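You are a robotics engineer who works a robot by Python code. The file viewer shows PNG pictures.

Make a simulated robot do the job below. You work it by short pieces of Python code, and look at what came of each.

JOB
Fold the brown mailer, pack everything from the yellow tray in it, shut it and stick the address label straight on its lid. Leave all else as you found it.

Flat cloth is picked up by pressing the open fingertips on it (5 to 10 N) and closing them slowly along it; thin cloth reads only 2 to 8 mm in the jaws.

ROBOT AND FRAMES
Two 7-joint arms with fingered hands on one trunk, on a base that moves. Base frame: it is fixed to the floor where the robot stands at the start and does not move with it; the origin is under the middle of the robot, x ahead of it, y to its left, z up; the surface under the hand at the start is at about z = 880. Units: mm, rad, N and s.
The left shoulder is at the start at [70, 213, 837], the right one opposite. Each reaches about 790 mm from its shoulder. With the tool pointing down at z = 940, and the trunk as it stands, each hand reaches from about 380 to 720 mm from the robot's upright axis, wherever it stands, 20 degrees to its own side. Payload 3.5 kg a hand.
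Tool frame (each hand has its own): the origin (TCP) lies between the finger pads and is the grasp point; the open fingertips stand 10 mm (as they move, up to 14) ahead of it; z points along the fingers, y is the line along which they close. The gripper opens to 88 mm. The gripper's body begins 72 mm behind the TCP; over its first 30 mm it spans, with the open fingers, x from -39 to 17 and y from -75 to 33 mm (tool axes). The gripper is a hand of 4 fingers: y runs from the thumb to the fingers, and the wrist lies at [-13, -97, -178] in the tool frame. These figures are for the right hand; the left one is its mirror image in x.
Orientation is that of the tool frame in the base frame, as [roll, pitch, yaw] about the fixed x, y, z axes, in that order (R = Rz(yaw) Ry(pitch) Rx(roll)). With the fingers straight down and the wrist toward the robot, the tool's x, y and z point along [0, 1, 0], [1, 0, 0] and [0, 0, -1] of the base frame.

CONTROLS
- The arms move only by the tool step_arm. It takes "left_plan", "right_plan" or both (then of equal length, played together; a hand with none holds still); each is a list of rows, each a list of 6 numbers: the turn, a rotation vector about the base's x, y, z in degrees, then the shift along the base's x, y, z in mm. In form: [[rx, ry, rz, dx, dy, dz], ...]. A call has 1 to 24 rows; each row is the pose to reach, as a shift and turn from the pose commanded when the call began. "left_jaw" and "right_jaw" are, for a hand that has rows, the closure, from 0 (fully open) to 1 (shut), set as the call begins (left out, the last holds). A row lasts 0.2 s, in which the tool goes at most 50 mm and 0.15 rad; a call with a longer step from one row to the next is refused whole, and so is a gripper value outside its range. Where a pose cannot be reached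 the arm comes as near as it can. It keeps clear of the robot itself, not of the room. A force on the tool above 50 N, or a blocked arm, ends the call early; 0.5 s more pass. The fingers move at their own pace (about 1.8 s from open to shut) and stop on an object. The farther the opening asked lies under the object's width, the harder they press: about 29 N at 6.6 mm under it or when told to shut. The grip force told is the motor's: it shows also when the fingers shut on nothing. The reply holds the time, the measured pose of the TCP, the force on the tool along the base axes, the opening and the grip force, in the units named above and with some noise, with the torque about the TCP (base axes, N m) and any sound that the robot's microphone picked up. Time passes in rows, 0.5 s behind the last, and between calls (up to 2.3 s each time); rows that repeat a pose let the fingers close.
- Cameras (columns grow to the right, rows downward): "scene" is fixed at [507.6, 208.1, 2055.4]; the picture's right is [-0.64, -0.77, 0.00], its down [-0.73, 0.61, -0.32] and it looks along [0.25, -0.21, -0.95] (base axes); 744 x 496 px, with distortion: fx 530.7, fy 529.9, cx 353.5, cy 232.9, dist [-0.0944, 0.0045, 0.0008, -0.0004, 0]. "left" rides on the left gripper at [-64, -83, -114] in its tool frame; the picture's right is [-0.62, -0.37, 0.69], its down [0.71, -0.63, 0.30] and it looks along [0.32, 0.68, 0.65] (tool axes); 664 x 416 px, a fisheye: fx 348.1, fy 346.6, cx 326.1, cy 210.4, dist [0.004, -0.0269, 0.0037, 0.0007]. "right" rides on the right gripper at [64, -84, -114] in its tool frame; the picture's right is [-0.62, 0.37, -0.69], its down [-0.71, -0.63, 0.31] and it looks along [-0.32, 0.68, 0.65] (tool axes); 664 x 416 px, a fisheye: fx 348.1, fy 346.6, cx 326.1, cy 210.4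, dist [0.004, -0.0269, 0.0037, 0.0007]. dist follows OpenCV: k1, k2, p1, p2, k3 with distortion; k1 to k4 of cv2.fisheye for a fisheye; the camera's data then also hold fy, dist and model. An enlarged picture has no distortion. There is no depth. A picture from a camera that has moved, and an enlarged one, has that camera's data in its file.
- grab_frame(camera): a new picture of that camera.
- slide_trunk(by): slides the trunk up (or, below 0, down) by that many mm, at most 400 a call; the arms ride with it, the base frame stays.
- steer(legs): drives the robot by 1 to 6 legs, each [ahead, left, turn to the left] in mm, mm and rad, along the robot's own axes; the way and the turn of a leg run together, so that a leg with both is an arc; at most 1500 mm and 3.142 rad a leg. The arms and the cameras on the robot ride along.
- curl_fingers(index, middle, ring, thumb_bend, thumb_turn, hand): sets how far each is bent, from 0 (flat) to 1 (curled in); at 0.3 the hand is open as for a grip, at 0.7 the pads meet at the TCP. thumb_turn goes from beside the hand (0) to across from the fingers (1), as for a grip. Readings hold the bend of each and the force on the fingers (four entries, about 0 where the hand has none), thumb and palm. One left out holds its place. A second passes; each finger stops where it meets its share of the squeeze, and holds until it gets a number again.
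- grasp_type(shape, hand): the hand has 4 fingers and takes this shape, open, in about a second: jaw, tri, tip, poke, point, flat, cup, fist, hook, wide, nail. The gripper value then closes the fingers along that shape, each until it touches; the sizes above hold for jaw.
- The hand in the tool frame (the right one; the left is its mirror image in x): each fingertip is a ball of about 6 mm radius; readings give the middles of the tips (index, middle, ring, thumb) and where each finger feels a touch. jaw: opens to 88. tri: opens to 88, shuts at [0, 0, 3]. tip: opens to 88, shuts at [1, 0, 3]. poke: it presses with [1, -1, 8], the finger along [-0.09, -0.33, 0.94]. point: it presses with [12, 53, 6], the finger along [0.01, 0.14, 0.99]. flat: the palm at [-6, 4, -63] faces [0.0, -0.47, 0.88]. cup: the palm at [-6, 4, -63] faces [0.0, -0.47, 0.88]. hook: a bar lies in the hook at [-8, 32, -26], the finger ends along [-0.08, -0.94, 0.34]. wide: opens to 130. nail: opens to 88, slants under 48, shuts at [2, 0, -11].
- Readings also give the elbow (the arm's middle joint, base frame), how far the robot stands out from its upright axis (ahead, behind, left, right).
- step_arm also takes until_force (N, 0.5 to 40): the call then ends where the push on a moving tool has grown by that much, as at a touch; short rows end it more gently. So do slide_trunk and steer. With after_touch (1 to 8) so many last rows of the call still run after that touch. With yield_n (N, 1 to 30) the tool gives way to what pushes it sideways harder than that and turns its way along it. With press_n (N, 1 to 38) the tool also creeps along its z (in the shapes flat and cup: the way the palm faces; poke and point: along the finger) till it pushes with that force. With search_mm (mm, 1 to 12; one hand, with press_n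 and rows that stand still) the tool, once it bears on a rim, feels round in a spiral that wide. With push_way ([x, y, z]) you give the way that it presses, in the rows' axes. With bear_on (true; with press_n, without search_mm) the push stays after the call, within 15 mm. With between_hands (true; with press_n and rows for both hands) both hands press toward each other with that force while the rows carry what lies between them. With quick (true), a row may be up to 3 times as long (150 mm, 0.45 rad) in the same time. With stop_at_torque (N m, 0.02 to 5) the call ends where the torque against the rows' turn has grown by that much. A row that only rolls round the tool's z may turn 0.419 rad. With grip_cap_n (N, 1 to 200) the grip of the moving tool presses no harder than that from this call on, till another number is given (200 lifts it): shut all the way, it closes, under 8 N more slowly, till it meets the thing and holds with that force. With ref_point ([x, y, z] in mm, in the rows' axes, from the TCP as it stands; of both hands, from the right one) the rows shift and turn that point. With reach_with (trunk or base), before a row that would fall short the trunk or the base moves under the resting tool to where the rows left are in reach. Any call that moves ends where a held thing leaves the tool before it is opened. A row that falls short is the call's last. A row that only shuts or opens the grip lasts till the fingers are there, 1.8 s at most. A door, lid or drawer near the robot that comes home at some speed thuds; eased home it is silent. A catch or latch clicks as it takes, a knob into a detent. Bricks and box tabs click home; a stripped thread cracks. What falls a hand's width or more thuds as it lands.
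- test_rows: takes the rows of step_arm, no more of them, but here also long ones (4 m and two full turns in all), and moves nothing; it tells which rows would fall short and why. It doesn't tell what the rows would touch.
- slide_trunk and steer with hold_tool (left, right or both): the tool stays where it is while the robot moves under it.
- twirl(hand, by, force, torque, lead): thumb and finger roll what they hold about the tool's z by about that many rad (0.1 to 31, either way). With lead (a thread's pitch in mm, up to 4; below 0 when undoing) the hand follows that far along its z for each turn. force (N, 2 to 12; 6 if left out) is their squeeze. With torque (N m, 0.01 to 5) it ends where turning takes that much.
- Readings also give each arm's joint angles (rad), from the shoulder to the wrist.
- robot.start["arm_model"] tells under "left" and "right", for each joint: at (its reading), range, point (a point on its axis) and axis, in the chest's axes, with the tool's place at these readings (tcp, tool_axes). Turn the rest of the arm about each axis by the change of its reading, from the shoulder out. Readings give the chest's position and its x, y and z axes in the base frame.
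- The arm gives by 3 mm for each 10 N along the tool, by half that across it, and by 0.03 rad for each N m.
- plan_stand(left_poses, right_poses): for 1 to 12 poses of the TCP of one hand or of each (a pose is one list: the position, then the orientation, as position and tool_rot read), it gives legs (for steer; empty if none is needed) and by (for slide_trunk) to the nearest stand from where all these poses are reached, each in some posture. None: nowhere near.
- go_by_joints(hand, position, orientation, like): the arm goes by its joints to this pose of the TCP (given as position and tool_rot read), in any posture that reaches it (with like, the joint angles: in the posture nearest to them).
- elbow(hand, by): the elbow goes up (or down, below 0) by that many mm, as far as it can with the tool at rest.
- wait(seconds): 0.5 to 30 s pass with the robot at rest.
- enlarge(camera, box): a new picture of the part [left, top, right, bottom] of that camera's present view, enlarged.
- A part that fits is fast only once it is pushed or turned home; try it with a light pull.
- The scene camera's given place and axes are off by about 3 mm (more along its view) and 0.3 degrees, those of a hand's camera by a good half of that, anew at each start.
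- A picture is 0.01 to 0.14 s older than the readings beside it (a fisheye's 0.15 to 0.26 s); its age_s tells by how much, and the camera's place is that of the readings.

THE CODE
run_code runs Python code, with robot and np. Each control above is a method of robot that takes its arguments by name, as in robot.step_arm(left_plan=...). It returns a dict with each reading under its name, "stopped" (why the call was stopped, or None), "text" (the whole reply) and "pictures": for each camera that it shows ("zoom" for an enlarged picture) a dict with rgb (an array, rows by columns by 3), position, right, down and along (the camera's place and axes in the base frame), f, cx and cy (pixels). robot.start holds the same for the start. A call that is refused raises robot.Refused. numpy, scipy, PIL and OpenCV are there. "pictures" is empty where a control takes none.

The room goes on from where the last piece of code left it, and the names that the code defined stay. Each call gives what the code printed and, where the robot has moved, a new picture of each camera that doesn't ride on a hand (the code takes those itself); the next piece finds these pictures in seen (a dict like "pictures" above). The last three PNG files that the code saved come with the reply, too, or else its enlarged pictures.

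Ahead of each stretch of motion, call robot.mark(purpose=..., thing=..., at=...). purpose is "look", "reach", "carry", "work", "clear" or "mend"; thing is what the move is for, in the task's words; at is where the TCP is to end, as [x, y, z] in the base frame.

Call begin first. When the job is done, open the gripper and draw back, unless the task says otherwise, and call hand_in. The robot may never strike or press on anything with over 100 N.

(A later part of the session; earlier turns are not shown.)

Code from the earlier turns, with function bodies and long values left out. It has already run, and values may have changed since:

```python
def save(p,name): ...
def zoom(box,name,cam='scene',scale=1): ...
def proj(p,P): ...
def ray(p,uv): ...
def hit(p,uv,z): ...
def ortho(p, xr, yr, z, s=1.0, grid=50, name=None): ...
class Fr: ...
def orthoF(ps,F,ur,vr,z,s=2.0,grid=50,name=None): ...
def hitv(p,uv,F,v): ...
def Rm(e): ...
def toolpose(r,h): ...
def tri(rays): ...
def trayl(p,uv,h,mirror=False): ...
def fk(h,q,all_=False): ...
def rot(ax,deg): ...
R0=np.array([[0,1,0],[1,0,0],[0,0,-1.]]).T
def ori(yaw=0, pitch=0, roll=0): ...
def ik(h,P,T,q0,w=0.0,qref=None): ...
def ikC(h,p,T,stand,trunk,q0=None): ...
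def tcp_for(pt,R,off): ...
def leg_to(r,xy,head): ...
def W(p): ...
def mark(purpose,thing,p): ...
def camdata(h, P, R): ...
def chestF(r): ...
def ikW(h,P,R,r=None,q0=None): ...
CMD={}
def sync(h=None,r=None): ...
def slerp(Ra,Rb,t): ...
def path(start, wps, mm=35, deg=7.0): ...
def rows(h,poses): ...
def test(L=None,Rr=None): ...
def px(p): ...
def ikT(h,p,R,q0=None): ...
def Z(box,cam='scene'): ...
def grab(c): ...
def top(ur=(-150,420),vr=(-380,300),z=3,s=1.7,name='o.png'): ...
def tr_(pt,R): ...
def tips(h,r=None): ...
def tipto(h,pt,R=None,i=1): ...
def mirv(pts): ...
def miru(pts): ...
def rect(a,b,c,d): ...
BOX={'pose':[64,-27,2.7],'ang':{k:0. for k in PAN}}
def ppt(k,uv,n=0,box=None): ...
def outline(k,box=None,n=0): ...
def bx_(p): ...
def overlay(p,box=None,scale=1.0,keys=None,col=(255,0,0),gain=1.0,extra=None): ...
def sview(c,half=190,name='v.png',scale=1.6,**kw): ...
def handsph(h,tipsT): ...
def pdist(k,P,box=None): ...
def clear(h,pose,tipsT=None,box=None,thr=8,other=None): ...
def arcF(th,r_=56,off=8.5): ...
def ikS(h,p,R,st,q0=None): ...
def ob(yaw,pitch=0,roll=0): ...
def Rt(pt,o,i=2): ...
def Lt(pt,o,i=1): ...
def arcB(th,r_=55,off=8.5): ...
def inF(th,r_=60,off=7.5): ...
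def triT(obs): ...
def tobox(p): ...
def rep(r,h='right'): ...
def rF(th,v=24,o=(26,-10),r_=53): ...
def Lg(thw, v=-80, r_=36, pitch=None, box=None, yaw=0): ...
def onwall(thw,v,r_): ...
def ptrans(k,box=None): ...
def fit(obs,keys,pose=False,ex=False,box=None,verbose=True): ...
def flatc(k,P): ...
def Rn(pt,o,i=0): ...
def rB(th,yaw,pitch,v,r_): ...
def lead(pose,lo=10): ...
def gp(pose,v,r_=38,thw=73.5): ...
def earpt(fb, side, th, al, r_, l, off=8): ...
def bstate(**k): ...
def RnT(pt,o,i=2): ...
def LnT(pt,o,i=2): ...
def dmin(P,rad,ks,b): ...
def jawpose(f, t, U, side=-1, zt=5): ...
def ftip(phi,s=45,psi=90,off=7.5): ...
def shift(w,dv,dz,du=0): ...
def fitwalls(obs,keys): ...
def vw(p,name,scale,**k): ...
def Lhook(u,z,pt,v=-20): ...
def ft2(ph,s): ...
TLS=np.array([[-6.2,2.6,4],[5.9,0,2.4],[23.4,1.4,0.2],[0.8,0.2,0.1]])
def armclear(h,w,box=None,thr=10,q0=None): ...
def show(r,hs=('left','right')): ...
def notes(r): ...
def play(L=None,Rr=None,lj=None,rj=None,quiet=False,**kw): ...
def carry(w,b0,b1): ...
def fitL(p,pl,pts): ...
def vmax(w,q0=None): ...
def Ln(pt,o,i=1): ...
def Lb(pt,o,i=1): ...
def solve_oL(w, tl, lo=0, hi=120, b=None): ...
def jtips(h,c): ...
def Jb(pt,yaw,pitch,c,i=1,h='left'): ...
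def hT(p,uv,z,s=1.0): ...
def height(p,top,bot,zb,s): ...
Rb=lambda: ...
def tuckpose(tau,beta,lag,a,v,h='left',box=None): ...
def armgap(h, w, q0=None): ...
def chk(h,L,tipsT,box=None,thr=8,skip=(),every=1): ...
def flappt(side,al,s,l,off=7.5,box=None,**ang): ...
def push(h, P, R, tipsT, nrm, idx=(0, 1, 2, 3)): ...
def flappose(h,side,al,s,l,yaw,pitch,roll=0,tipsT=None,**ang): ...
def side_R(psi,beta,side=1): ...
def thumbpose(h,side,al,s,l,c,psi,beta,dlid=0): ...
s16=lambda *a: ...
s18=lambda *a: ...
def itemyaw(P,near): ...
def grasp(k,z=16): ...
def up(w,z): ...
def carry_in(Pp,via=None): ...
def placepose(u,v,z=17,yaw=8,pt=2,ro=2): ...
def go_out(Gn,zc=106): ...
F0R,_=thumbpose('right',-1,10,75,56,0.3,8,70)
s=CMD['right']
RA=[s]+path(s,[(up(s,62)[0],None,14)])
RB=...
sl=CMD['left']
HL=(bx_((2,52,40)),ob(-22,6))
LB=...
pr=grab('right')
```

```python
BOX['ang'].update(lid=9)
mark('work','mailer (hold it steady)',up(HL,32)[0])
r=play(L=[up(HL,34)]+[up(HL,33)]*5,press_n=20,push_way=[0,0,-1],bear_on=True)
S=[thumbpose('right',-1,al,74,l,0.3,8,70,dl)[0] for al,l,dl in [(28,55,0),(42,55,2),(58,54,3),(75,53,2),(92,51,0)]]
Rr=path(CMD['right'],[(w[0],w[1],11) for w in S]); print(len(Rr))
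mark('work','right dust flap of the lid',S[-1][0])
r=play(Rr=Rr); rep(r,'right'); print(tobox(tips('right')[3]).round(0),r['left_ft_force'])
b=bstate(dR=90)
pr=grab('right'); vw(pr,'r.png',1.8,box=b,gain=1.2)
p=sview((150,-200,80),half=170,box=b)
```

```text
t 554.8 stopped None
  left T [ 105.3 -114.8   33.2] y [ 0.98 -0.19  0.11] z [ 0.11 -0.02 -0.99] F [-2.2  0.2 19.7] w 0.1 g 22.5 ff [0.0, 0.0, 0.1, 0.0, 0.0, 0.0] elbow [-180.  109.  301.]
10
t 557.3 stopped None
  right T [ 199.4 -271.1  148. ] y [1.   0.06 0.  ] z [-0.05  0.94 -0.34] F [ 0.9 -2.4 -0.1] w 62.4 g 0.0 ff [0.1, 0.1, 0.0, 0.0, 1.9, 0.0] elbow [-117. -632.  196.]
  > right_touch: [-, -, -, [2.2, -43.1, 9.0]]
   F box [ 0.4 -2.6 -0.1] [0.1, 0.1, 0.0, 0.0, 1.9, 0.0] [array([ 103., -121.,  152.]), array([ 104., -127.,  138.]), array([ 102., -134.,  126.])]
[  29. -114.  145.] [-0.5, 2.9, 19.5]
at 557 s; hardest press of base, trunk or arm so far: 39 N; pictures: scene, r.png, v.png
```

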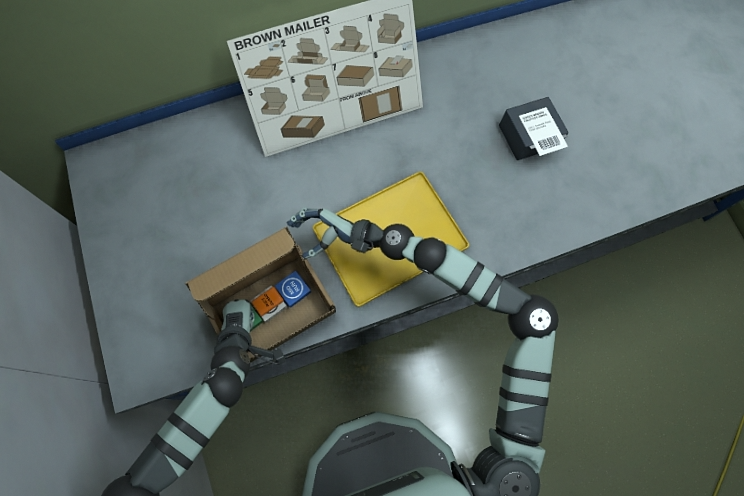

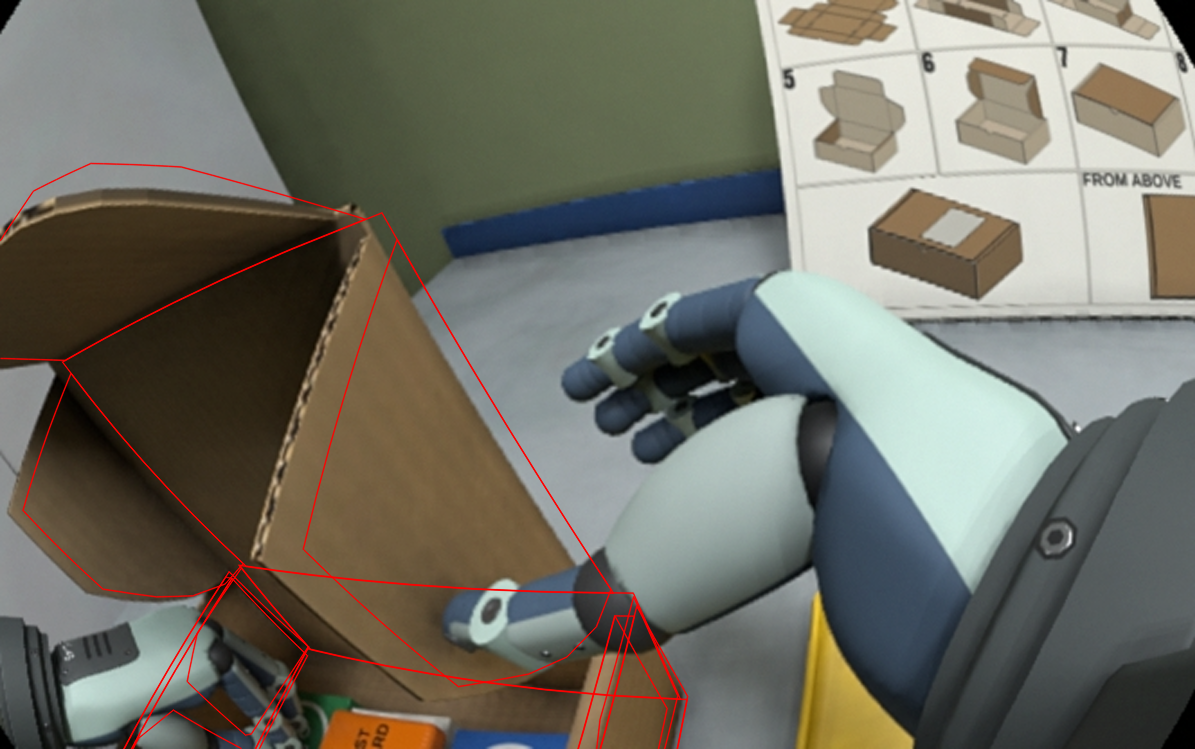

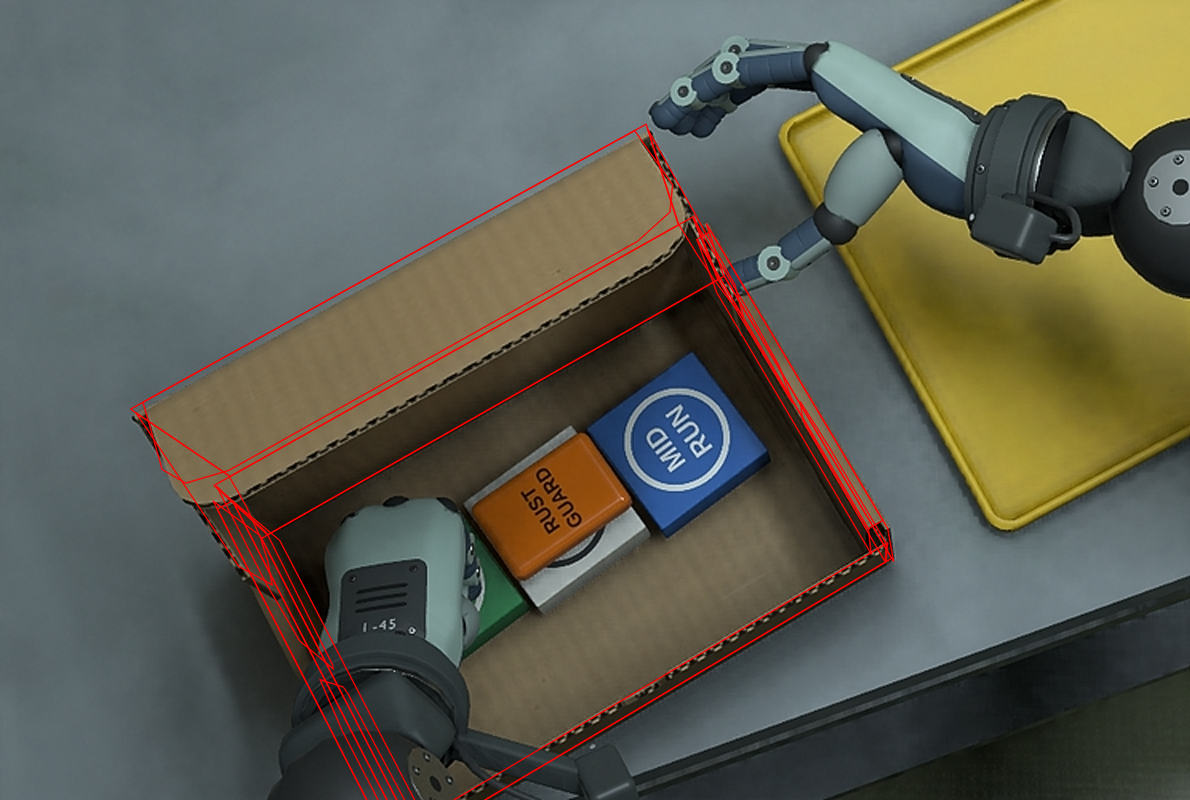

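```python
S1=[thumbpose('right',-1,al,74,l,0.5,8,70,dl)[0] for al,l,dl in [(104,49,0),(117,47,0),(130,46,-1)]]
S2=[thumbpose('right',-1,al,74,l,c,8,70,dl)[0] for al,l,c,dl in [(146,45,0.64,-2),(160,44,0.78,-3),(174,43,0.92,-3)]]
mark('work','right dust flap of the lid',S2[-1][0])
r=play(Rr=S1,rj=0.5,quiet=True)
r=play(Rr=S2+[S2[-1]]*5,rj=1.0); rep(r,'right'); print(tobox(tips('right')[3]).round(0))
b=bstate(dR=174,lid=6)
pr=grab('right'); vw(pr,'r.png',1.8,box=b,gain=1.2)
```

```text
t 561.2 stopped None
  right T [ 205.7 -216.5  150.9] y [1.   0.06 0.  ] z [-0.05  0.94 -0.34] F [-1.1  1.2  1.6] w 14.0 g 15.5 ff [5.5, 2.2, 0.5, 0.1, 8.0, 0.0] elbow [-100. -592.  203.]
  > right_touch: [[5.1, 7.1, 2.0], [-8.5, 7.9, 0.9], [-23.3, 6.9, -0.9], [0.5, -1.5, 1.0]]
   F box [-0.8  1.4  1.6] [5.5, 2.2, 0.5, 0.1, 8.0, 0.0] [array([ 95., -66., 155.]), array([ 95., -71., 140.]), array([ 94., -78., 129.])]
[ 79. -68. 151.]
at 561 s; hardest press of base, trunk or arm so far: 39 N; pictures: scene, r.png
```

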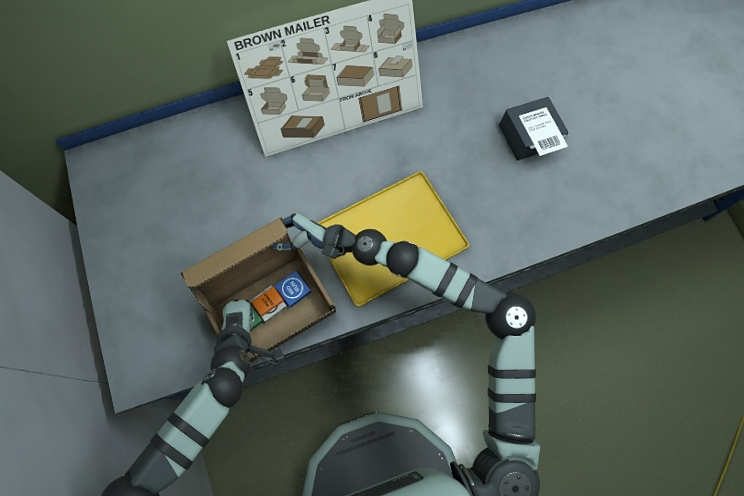

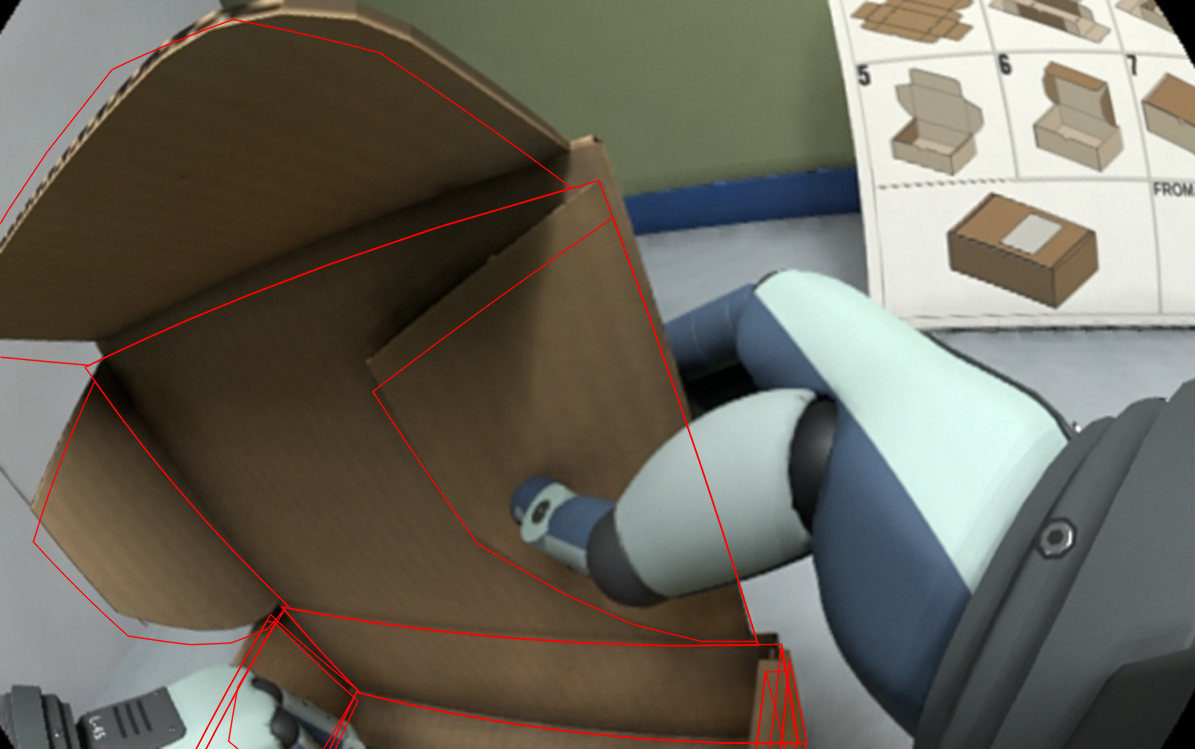

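```python
BOX['ang'].update(dR=93,lid=9)
def mind(h,w,tipsT,keys,box=None):
    c,rad,nm=handsph(h,tipsT); P=c@w[1].T+w[0]; D=np.min([pdist(k,P,box)-rad for k in keys],axis=0); i=int(np.argmin(D)); return D[i],nm[i],tobox(P[i]).round(0)
for c,psi,beta,v in [(0,0,55,-80),(0,5,55,-85),(0.1,0,60,-85),(0.3,0,55,-90),(0,-5,55,-80)]:
    R=side_R(psi,beta,-1); tp=jtips('right',c)
    for u in np.arange(110,80,-0.5):
        w=(bx_((u,v,34))-R@tp[3],R); d=mind('right',w,tp,['B','oR','sR'])
        if d[0]<0.3: break
    q,e,pts=ikT('right',w[0],w[1]); print(c,psi,beta,u,d,round(e),q.round(2),clear('right',w,tp,None,10))
def lidstate(theta,tau,Bw=None):
    Bw=Bw if Bw is not None else np.interp(theta,[60,87],[87,84]); return bstate(B=Bw,lid=180-Bw-theta,tuck=tau)
def vblock(theta,tau,a,v,c,yaw=0,roll=0,pmin=-12,Bw=None):
    b=lidstate(theta,tau,Bw); P=ppt('tuck',(300.5+a,v),-7.5,b); tp=jtips('left',c)
    for pt in np.arange(75,pmin-1,-1.0):
        R=ob(0,0)@R0.T@rot('v',-pt)@rot('u',roll)@R0; w=(P-R@tp[3],R)
        F=tp[:3]@R.T+w[0]; Rl,tl_=ptrans('lid',b); n=((F-tl_)@Rl)[:,2]
        if (-n).min()<7.5: break
    return w,b,pt
for th,ta in [(87,48),(85,64),(78,76),(66,84),(52,92),(40,100),(30,104),(22,104)]:
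    w,b,pt=vblock(th,ta,43,-10,0.5,roll=-15)
    print(th,ta,'pitch',pt,'tip',tobox(ppt('tuck',(370,0),0,b)).round(0)[[0,2]],end=' '); chk('left',[w],jtips('left',0.5),b,3)
```

```text
0 0 55 99.0 (np.float64(0.1988042069432563), 'thumb', array([  97., -116.,   70.])) 0 [ 1.69  0.08  1.16  0.57  0.19 -0.64 -0.23] {'B:thumb': 0, 'eBR:thumb': 0, 'lid:thumb': 3, 'dR:thumb': 4, 'oR:thumb': 6, 'table:ring': 10}
0 5 55 101.0 (np.float64(0.03401794440266315), 'thumb', array([  95., -120.,   70.])) 0 [ 1.71  0.16  1.21  0.73  0.25 -0.48 -0.23] {'B:thumb': 0, 'eBR:thumb': 0, 'lid:thumb': 5, 'dR:thumb': 6, 'oR:thumb': 5, 'table:ring': 10}
0.1 0 60 99.5 (np.float64(0.010242204950039024), 'thumb', array([  93., -116.,   61.])) 0 [ 1.65  0.14  1.23  0.62  0.16 -0.63 -0.24] {'B:thumb': 0, 'eBR:thumb': 0, 'lid:thumb': 8, 'dR:thumb': 9, 'oR:thumb': 4, 'iR:thumb': 10, 'table:ring': 9}
0.3 0 55 104.5 (np.float64(0.09685371223841521), 'thumb', array([  93., -124.,   69.])) 0 [ 1.71  0.15  1.18  0.68  0.21 -0.6  -0.26] {'B:thumb': 0, 'eBR:thumb': 0, 'lid:thumb': 7, 'dR:thumb': 8, 'oR:thumb': 3, 'sR:thumb': 9}
0 -5 55 96.5 (np.float64(0.24209715611737792), 'thumb', array([ 92., -96.,  52.])) 0 [ 1.62 -0.06  1.04  0.24  0.03 -0.89 -0.12] {'B:thumb': 0, 'eBR:thumb': 1, 'lid:thumb': 3, 'dR:thumb': 5, 'oR:thumb': 7, 'table:ring': 10}
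87 48 pitch 75.0 tip [ 23. 269.] 0 [ 53.  -9. 286.] e 0 vmax 56 gap 199 {'tuck:thumb': -7} {}
85 64 pitch 75.0 tip [  6. 249.] 0 [ 39.  -9. 275.] e 0 vmax 65 gap 203 {'tuck:thumb': -6} {}
78 76 pitch 75.0 tip [-17. 224.] 0 [ 15.  -9. 259.] e 0 vmax 95 gap 212 {'tuck:thumb': -9} {}
66 84 pitch 75.0 tip [-45. 191.] 0 [-17.  -9. 234.] e 0 vmax 114 gap 227 {'tuck:thumb': -2} {}
52 92 pitch 75.0 tip [-65. 149.] 0 [-44.  -9. 200.] e 0 vmax 105 gap 245 {'tuck:thumb': 0} {}
40 100 pitch 75.0 tip [-68. 112.] 0 [-56.  -9. 167.] e 0 vmax 90 gap 257 {'tuck:thumb': 0} {}
30 104 pitch 38.0 tip [-68.  84.] 0 [-46.  -9. 131.] e 0 vmax 3 gap 239 {'lid:idx': 1, 'lid:mid': 0, 'lid:ring': 0, 'tuck:thumb': 0} {}
22 104 pitch 46.0 tip [-67.  63.] 0 [-53.  -9. 113.] e 0 vmax -93 gap 248 {'lid:idx': 1, 'lid:mid': 0, 'lid:ring': 0, 'tuck:thumb': 0} {}
at 561 s; hardest press of base, trunk or arm so far: 39 N; pictures: none, as the robot has not moved
```

```python
for c,psi,beta,v in [(0,-10,55,60),(0,-16,55,55),(0.2,-18,55,60),(0.2,-24,55,60),(0.2,-20,65,60)]:
    R=side_R(psi,beta,1); tp=jtips('left',c)
    for u in np.arange(110,80,-0.5):
        w=(bx_((u,v,34))-R@tp[3],R); d=mind('left',w,tp,['B','oL','sL'])
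        if d[0]<0.3: break
    q,e,pts=ikT('left',w[0],w[1]); print(c,psi,beta,u,d,round(e),int(pts[3:,1].max()),q.round(2),clear('left',w,tp,None,10))
def vblock(theta,tau,a,v,c,roll=0,pmin=0,Bw=None,h='right'):
    b=lidstate(theta,tau,Bw); P=ppt('tuck',(300.5+a,v),-7.5,b); tp=jtips(h,c); Rl,tl_=ptrans('lid',b)
    for pt in np.arange(pmin,80,0.5):
        R=Rb()@rot('v',-pt)@rot('u',roll)@R0; w=(P-R@tp[3],R)
        F=tp[:3]@R.T+w[0]; n=((F-tl_)@Rl)[:,2]
        if (-n).min()>=7.5: break
    return w,b,pt
for roll in (0,20):
  for th,ta in [(87,48),(85,64),(78,76),(66,84),(52,92),(40,100),(30,104),(22,104)]:
    w,b,pt=vblock(th,ta,43,10,0.5,roll)
    q,e,pts=ikT('right',w[0],w[1])
    print(th,ta,'pitch',pt,'tip',tobox(ppt('tuck',(370,0),0,b)).round(0)[[0,2]],tobox(w[0]).round(0),round(e),q.round(1),clear('right',w,jtips('right',0.5),b,3))
```

```text
0 -10 55 95.0 (np.float64(0.13185877175362748), 'thumb', array([91., 76., 52.])) 0 132 [ 1.79  0.79  1.22  1.18  0.31 -0.48 -0.39] {'B:thumb': 0, 'lid:thumb': 3, 'lid:cam': 5, 'dL:thumb': 8, 'dL:cam': 0, 'table:ring': 10}
0 -16 55 93.0 (np.float64(-0.16496452613840873), 'thumb', array([91., 71., 52.])) 0 117 [ 1.76  0.73  1.25  1.06  0.33 -0.62 -0.46] {'B:thumb': 0, 'lid:thumb': 5, 'lid:cam': 0, 'dL:cam': -2, 'table:ring': 10}
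0.2 -18 55 96.0 (np.float64(0.1702201477047165), 'thumb', array([91., 77., 51.])) 0 120 [ 1.76  0.74  1.25  1.05  0.34 -0.66 -0.49] {'B:thumb': 0, 'lid:thumb': 3, 'lid:cam': 9, 'dL:thumb': 8, 'dL:cam': 7, 'table:ring': 10}
0.2 -24 55 94.0 (np.float64(-0.06689035359253381), 'thumb', array([91., 77., 51.])) 0 103 [ 1.74  0.67  1.24  0.92  0.35 -0.82 -0.56] {'B:thumb': 0, 'lid:thumb': 4, 'lid:cam': 10, 'dL:thumb': 10, 'dL:cam': 9, 'table:ring': 10}
0.2 -20 65 94.0 (np.float64(-0.005643267174793465), 'thumb', array([91., 79., 48.])) 0 120 [ 1.62  0.74  1.39  0.97  0.27 -0.78 -0.46] {'B:thumb': 0, 'eBL:thumb': 9, 'lid:thumb': 7, 'table:ring': 8}
87 48 pitch 0.0 tip [ 23. 269.] [ 76.  10. 260.] 46 [ 2.5 -0.4  0.5  0.7  0.3 -1.   0. ] {'tuck:thumb': 0}
85 64 pitch 0.0 tip [  6. 249.] [ 62.  10. 249.] 38 [ 2.5 -0.4  0.6  0.7  0.4 -0.9 -0. ] {'tuck:thumb': 0}
78 76 pitch 0.0 tip [-17. 224.] [ 38.  10. 233.] 25 [ 2.6 -0.4  0.7  0.8  0.6 -0.9 -0.1] {'tuck:thumb': 0}
66 84 pitch 0.0 tip [-45. 191.] [  6.  10. 208.] 7 [ 2.6 -0.4  0.8  0.9  0.8 -0.8 -0.2] {'lid:idx': 1, 'lid:mid': 2, 'lid:ring': 3, 'tuck:thumb': 0}
52 92 pitch 13.5 tip [-65. 149.] [-22.  10. 181.] 0 [ 2.5 -0.1  1.2  1.4  1.1 -0.2 -0.2] {'lid:idx': 0, 'lid:mid': 0, 'lid:ring': 2, 'tuck:thumb': 0}
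40 100 pitch 26.5 tip [-68. 112.] [-37.  10. 153.] 0 [ 2.5 -0.1  1.3  1.7  1.1  0.2  0.1] {'lid:idx': 0, 'lid:mid': 0, 'lid:ring': 1, 'tuck:thumb': 0}
30 104 pitch 36.5 tip [-68.  84.] [-46.  10. 130.] 0 [ 2.5 -0.1  1.2  1.9  1.2  0.5  0.3] {'lid:idx': 0, 'lid:mid': 0, 'lid:ring': 2, 'tuck:thumb': 0}
22 104 pitch 44.5 tip [-67.  63.] [-52.  10. 112.] 0 [ 2.5 -0.3  1.2  2.   1.3  0.7  0.6] {'lid:idx': 0, 'lid:mid': 0, 'lid:ring': 2, 'tuck:thumb': 0}
87 48 pitch 0.0 tip [ 23. 269.] [ 76.   9. 260.] 10 [ 2.3 -0.4  0.4  0.3 -0.1 -1.2  0.5] {'tuck:thumb': 0}
85 64 pitch 0.0 tip [  6. 249.] [ 62.   9. 249.] 0 [ 2.3 -0.4  0.5  0.4  0.2 -1.1  0.3] {'tuck:thumb': 0}
78 76 pitch 0.0 tip [-17. 224.] [ 38.   9. 233.] 0 [ 2.5 -0.2  0.8  0.8  0.6 -0.9 -0. ] {'tuck:thumb': 0}
66 84 pitch 1.0 tip [-45. 191.] [  6.   9. 209.] 0 [ 2.5 -0.1  1.1  1.1  0.8 -0.6 -0.1] {'lid:idx': 3, 'lid:mid': 1, 'lid:ring': 0, 'tuck:thumb': 0}
52 92 pitch 17.5 tip [-65. 149.] [-22.   9. 182.] 0 [ 2.4  0.2  1.3  1.6  0.9  0.1 -0. ] {'lid:idx': 2, 'lid:mid': 1, 'lid:ring': 0, 'tuck:thumb': 0}
40 100 pitch 30.5 tip [-68. 112.] [-38.   9. 155.] 0 [2.3 0.2 1.3 1.9 0.9 0.5 0. ] {'lid:idx': 2, 'lid:mid': 1, 'lid:ring': 0, 'tuck:thumb': 0}
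30 104 pitch 40.0 tip [-68.  84.] [-47.   9. 131.] 0 [2.3 0.2 1.3 2.1 0.9 0.8 0.1] {'lid:idx': 2, 'lid:mid': 1, 'lid:ring': 0, 'tuck:thumb': 0}
22 104 pitch 48.0 tip [-67.  63.] [-53.   9. 113.] 0 [2.1 0.2 1.4 2.1 1.  1.1 0. ] {'lid:idx': 2, 'lid:mid': 1, 'lid:ring': 0, 'tuck:thumb': 0}
at 561 s; hardest press of base, trunk or arm so far: 39 N; pictures: none, as the robot has not moved
```

```python
S3=[thumbpose('right',-1,al,74,l,c,8,70,0)[0] for al,l,c in [(160,44,0.75),(140,46,0.6),(115,48,0.5),(90,50,0.5),(62,54,0.5)]]
mark('clear','right dust flap of the lid',S3[-1][0])
r=play(Rr=S3,rj=0.5); print(tobox(tips('right')[3]).round(0))
pr=grab('right'); vw(pr,'r.png',1.8,gain=1.2)
p=sview((170,-170,120),half=150)
pl=grab('left'); vw(pl,'l.png',1.8,gain=1.2)
```

```text
dev right [ 2.4  1.6 -0.2]
t 563.3 stopped None
  right T [ 204.1 -294.1  148.2] y [1.   0.06 0.  ] z [-0.05  0.94 -0.34] F [-1.   0.2  0.2] w 43.3 g 0.1 ff [0.0, 0.0, 0.0, 0.0, 0.1, 0.0] elbow [-124. -642.  200.]
[  38. -139.  147.]
at 563 s; hardest press of base, trunk or arm so far: 39 N; pictures: scene, r.png, v.png, l.png
```

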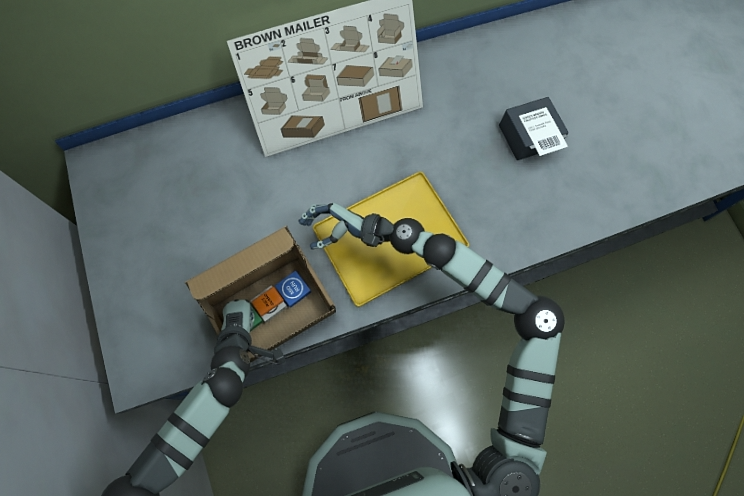

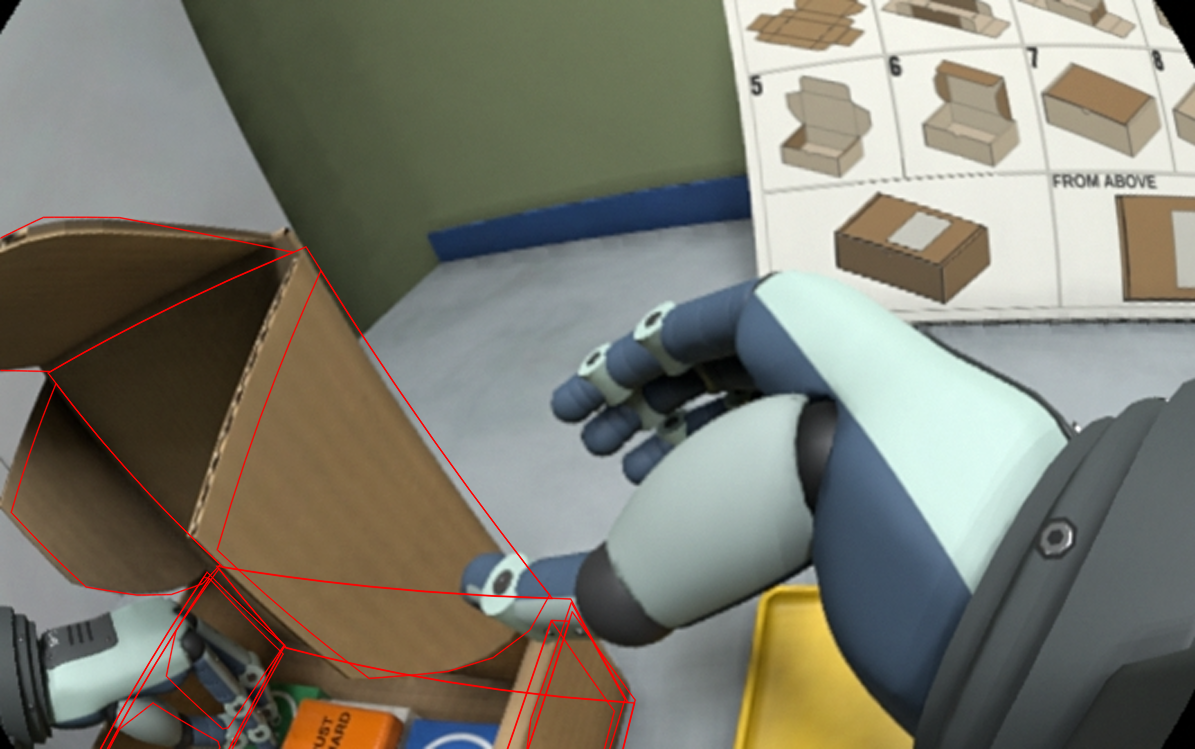

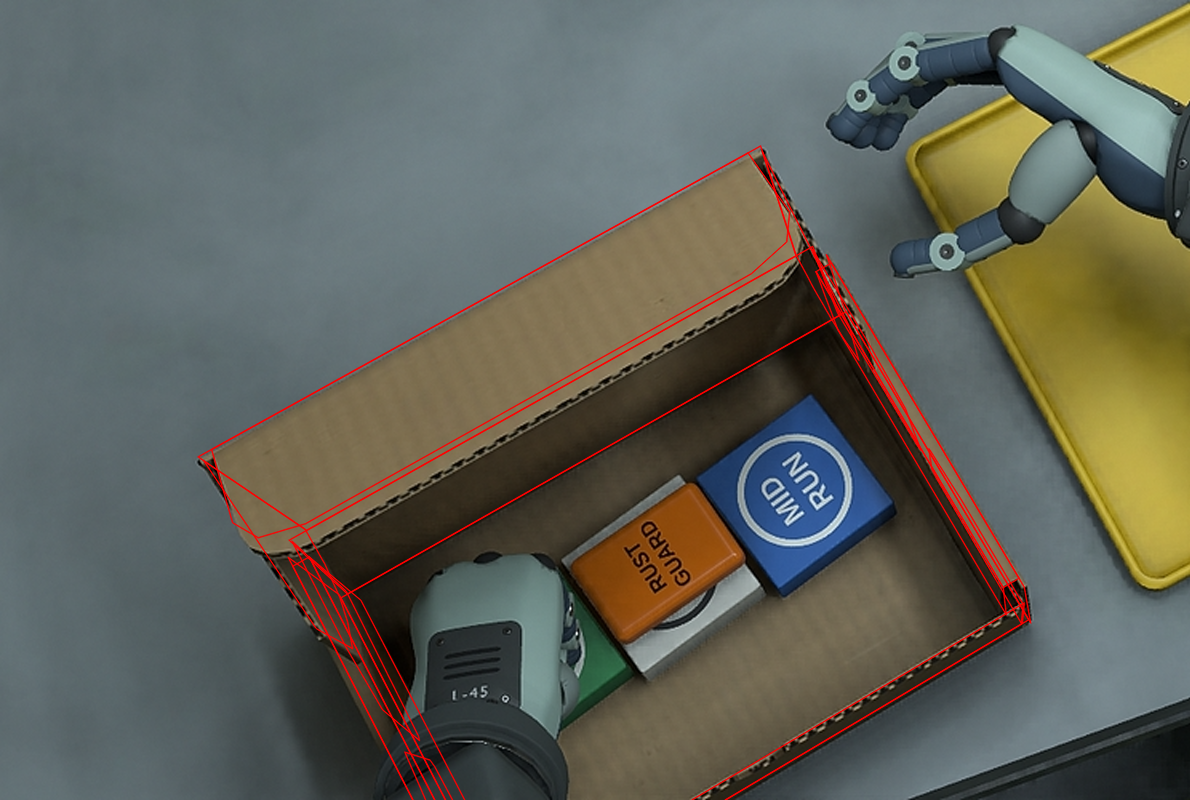

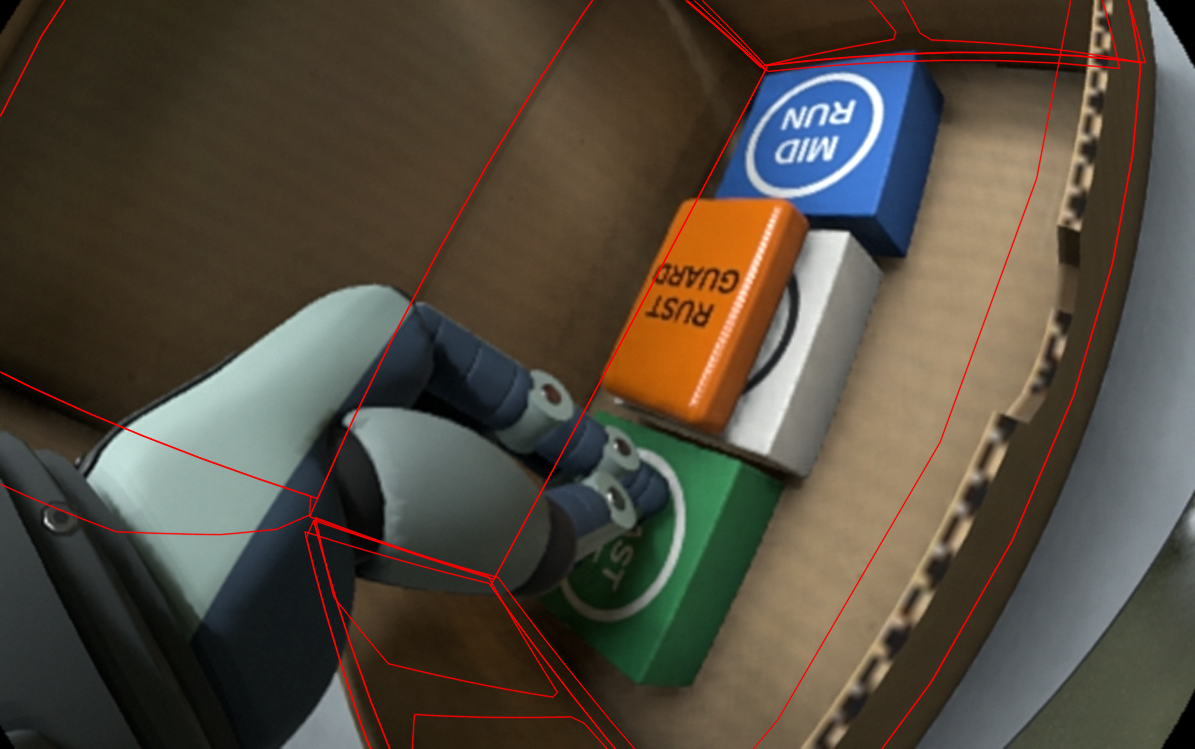

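```python
pa=sview(tuple(bx_((45,-106,150))),half=55,keys=['dR','lid'],name='r.png')
pb=sview(tuple(bx_((45,106,150))),half=55,keys=['dL','lid'],name='l.png')
```

```text
at 563 s; hardest press of base, trunk or arm so far: 39 N; pictures: r.png, l.png
```

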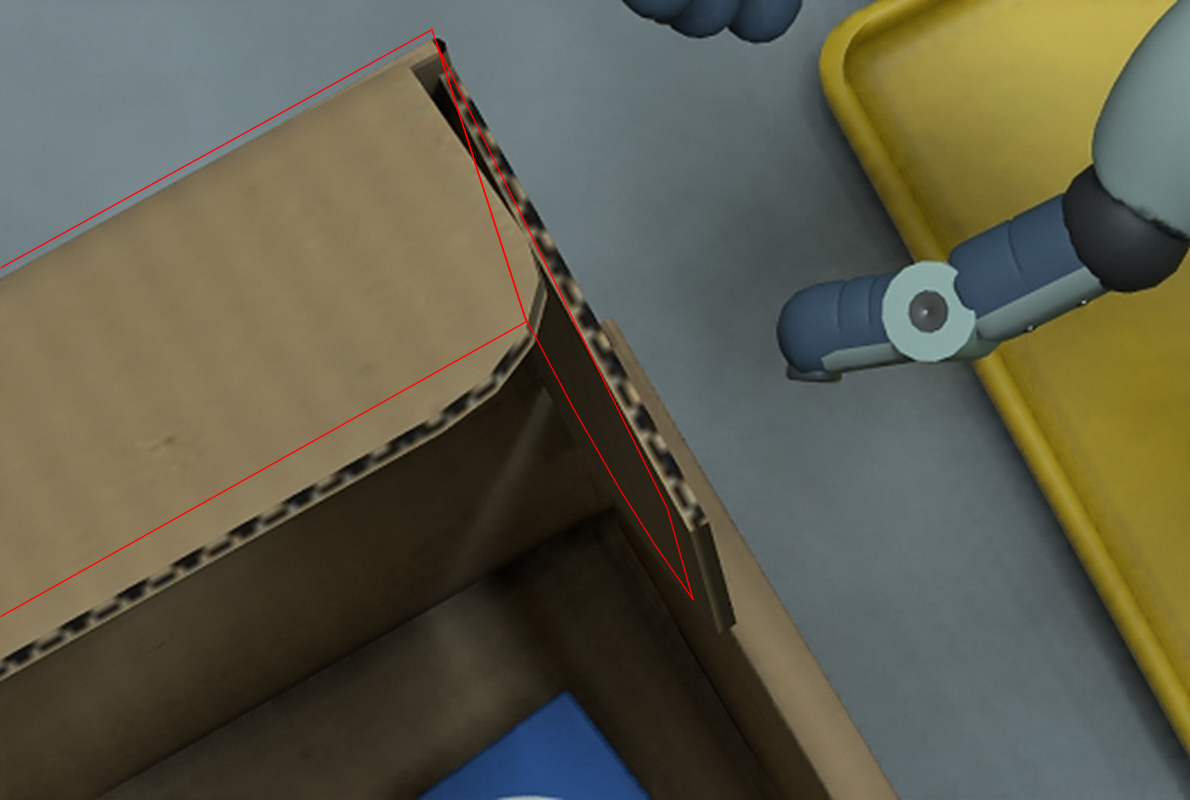

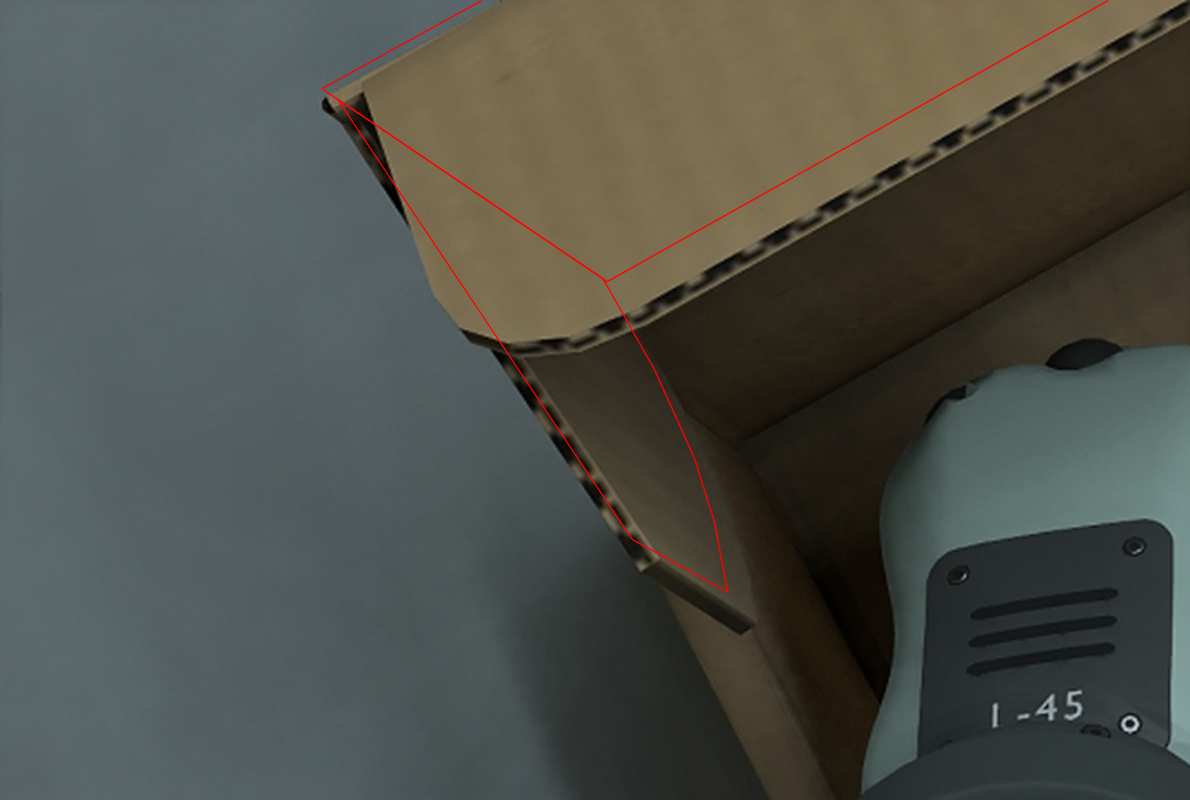

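```python
BOX['ang'].update(dR=90,dL=93.5,lid=10,tuck=49)
RBk=side_R(-20,65,1); BK=(bx_((94.5,58,34))-RBk@jtips('left',0.2)[3],RBk); print(tobox(BK[0]))
sl=CMD['left']
l1=(bx_((-4,52,70)),sl[1]); 
LA=path(l1,[(bx_((-34,64,112)),sl[1],28),(bx_((-46,140,134)),slerp(sl[1],RBk,0.15),38),(bx_((10,176,122)),slerp(sl[1],RBk,0.42),34),(bx_((95,168,84)),slerp(sl[1],RBk,0.8),34),(bx_((150,125,48)),RBk,32),(shift(BK,12,2,10)[0],RBk,26),(BK[0],RBk,8)],deg=8)
chk('left',LA,jtips('left',0.2),thr=9)
V0,_,_=vblock(86,38,44,-5,0.5,18,18)
s=CMD['right']
RA=path(s,[(bx_((52,-168,225)),slerp(s[1],V0[1],0.4),30),(bx_((52,-110,296)),slerp(s[1],V0[1],0.8),30),(shift(V0,-20,20)[0],V0[1],30),(V0[0],V0[1],10)],deg=8)
chk('right',RA,jtips('right',0.5),thr=9); print(len(LA),len(RA))
```

```text
[133.84  45.03  34.59]
0 [-19.  58.  91.] e 0 vmax 114 gap 331 {} {}
1 [-34.  64. 112.] e 0 vmax 119 gap 343 {} {}
2 [-38.  89. 119.] e 0 vmax 145 gap 376 {'dL:ring': -4} {}
3 [-42. 115. 127.] e 0 vmax 168 gap 410 {'dL:mid': 0} {}
4 [-46. 140. 134.] e 0 vmax 186 gap 444 {} {}
5 [-27. 152. 130.] e 0 vmax 194 gap 466 {} {}
6 [ -9. 164. 126.] e 0 vmax 199 gap 489 {} {}
7 [ 10. 176. 122.] e 0 vmax 200 gap 512 {} {}
8 [ 31. 174. 112.] e 0 vmax 197 gap 522 {} {}
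9 [ 53. 172. 103.] e 0 vmax 193 gap 533 {} {}
10 [ 74. 170.  93.] e 0 vmax 186 gap 545 {} {}
11 [ 95. 168.  84.] e 0 vmax 179 gap 557 {} {}
12 [113. 154.  72.] e 0 vmax 175 gap 553 {} {}
13 [132. 139.  60.] e 0 vmax 171 gap 546 {} {}
14 [150. 125.  48.] e 0 vmax 165 gap 530 {} {}
15 [148. 102.  44.] e 0 vmax 143 gap 519 {} {}
16 [146.  80.  40.] e 0 vmax 123 gap 503 {} {}
17 [144.  57.  37.] e 0 vmax 111 gap 485 {} {}
18 [139.  51.  36.] e 0 vmax 115 gap 479 {'B:thumb': 5, 'table:ring': 9} {}
19 [134.  45.  35.] e 0 vmax 119 gap 473 {'B:thumb': 0, 'lid:thumb': 8, 'table:ring': 8} {}
0 [  60. -153.  174.] e 0 vmax -432 gap 317 {} {}
1 [  56. -161.  199.] e 0 vmax -434 gap 321 {} {}
2 [  52. -168.  225.] e 0 vmax -435 gap 326 {} {}
3 [  52. -153.  243.] e 0 vmax -415 gap 312 {} {}
4 [  52. -139.  260.] e 0 vmax -394 gap 300 {} {}
5 [  52. -124.  278.] e 0 vmax -372 gap 289 {} {}
6 [  52. -110.  296.] e 0 vmax -351 gap 280 {} {}
7 [ 60. -82. 295.] e 0 vmax -316 gap 254 {} {}
8 [ 68. -54. 294.] e 0 vmax -281 gap 228 {} {}
9 [ 76. -26. 293.] e 0 vmax -247 gap 204 {} {}
10 [ 76. -19. 286.] e 0 vmax -240 gap 195 {} {}
11 [ 76. -12. 280.] e 0 vmax -234 gap 186 {} {}
12 [ 76.  -6. 273.] e 0 vmax -227 gap 176 {'tuck:thumb': 7} {}
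20 13
at 563 s; hardest press of base, trunk or arm so far: 39 N; pictures: none, as the robot has not moved
```

```python
LA1=path(sl,[(bx_((-2,52,76)),sl[1],24),(bx_((-36,64,122)),sl[1],30),(bx_((-48,140,144)),slerp(sl[1],RBk,0.15),38)])
mark('reach','tuck flap of the lid',V0[0])
r=play(L=LA1,Rr=RA[:len(LA1)],quiet=True); sync('left'); print(tobox(CMD['left'][0]).round(0))
LA2=path(CMD['left'],[(bx_((8,174,122)),slerp(sl[1],RBk,0.42),34),(bx_((95,168,84)),slerp(sl[1],RBk,0.8),34),(bx_((150,125,48)),RBk,32),(shift(BK,12,2,10)[0],RBk,26),(shift(BK,0,0,1)[0],RBk,6)],deg=8)
r=play(L=LA2,Rr=RA[len(LA1):],lj=0.2); rep(r,'left'); print(tobox(tips('left')[3]).round(0),tobox(tips('right')[3]).round(0))
pr=grab('right'); vw(pr,'r.png',1.8,gain=1.2)
pl=grab('left'); vw(pl,'l.png',1.8,gain=1.2)
p=sview((150,-150,100),half=190)
```

```text
dev left [ -2.3   1.8 -11. ]
   dev right [ 2.6  1.3 -0.1]
[-50. 142. 133.]
t 570.2 stopped None
  left T [234.4 -96.1  33. ] y [ 0.99 -0.15 -0.  ] z [-0.13 -0.9  -0.42] F [-0.2 -0.1  0.7] w 70.5 g 0.0 ff [0.1, 0.0, 0.0, 0.0, 0.1, 0.0] elbow [-130.  124.  148.]
  right T [ 187.6 -154.1  273.9] y [0.93 0.19 0.31] z [ 0.23  0.36 -0.9 ] F [ 0.7 -0.8  0.6] w 43.3 g 0.1 ff [0.0, 0.1, 0.0, 0.0, 0.0, 0.0] elbow [-163. -414.  343.]
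   F box [-0.2 -0.   0.7] [0.1, 0.0, 0.0, 0.0, 0.1, 0.0] [array([172.,  24.,  35.]), array([174.,  31.,  24.]), array([178.,  39.,  12.])]
[95. 55. 32.] [ 52.  -3. 263.]
at 570 s; hardest press of base, trunk or arm so far: 39 N; pictures: scene, r.png, l.png, v.png
```

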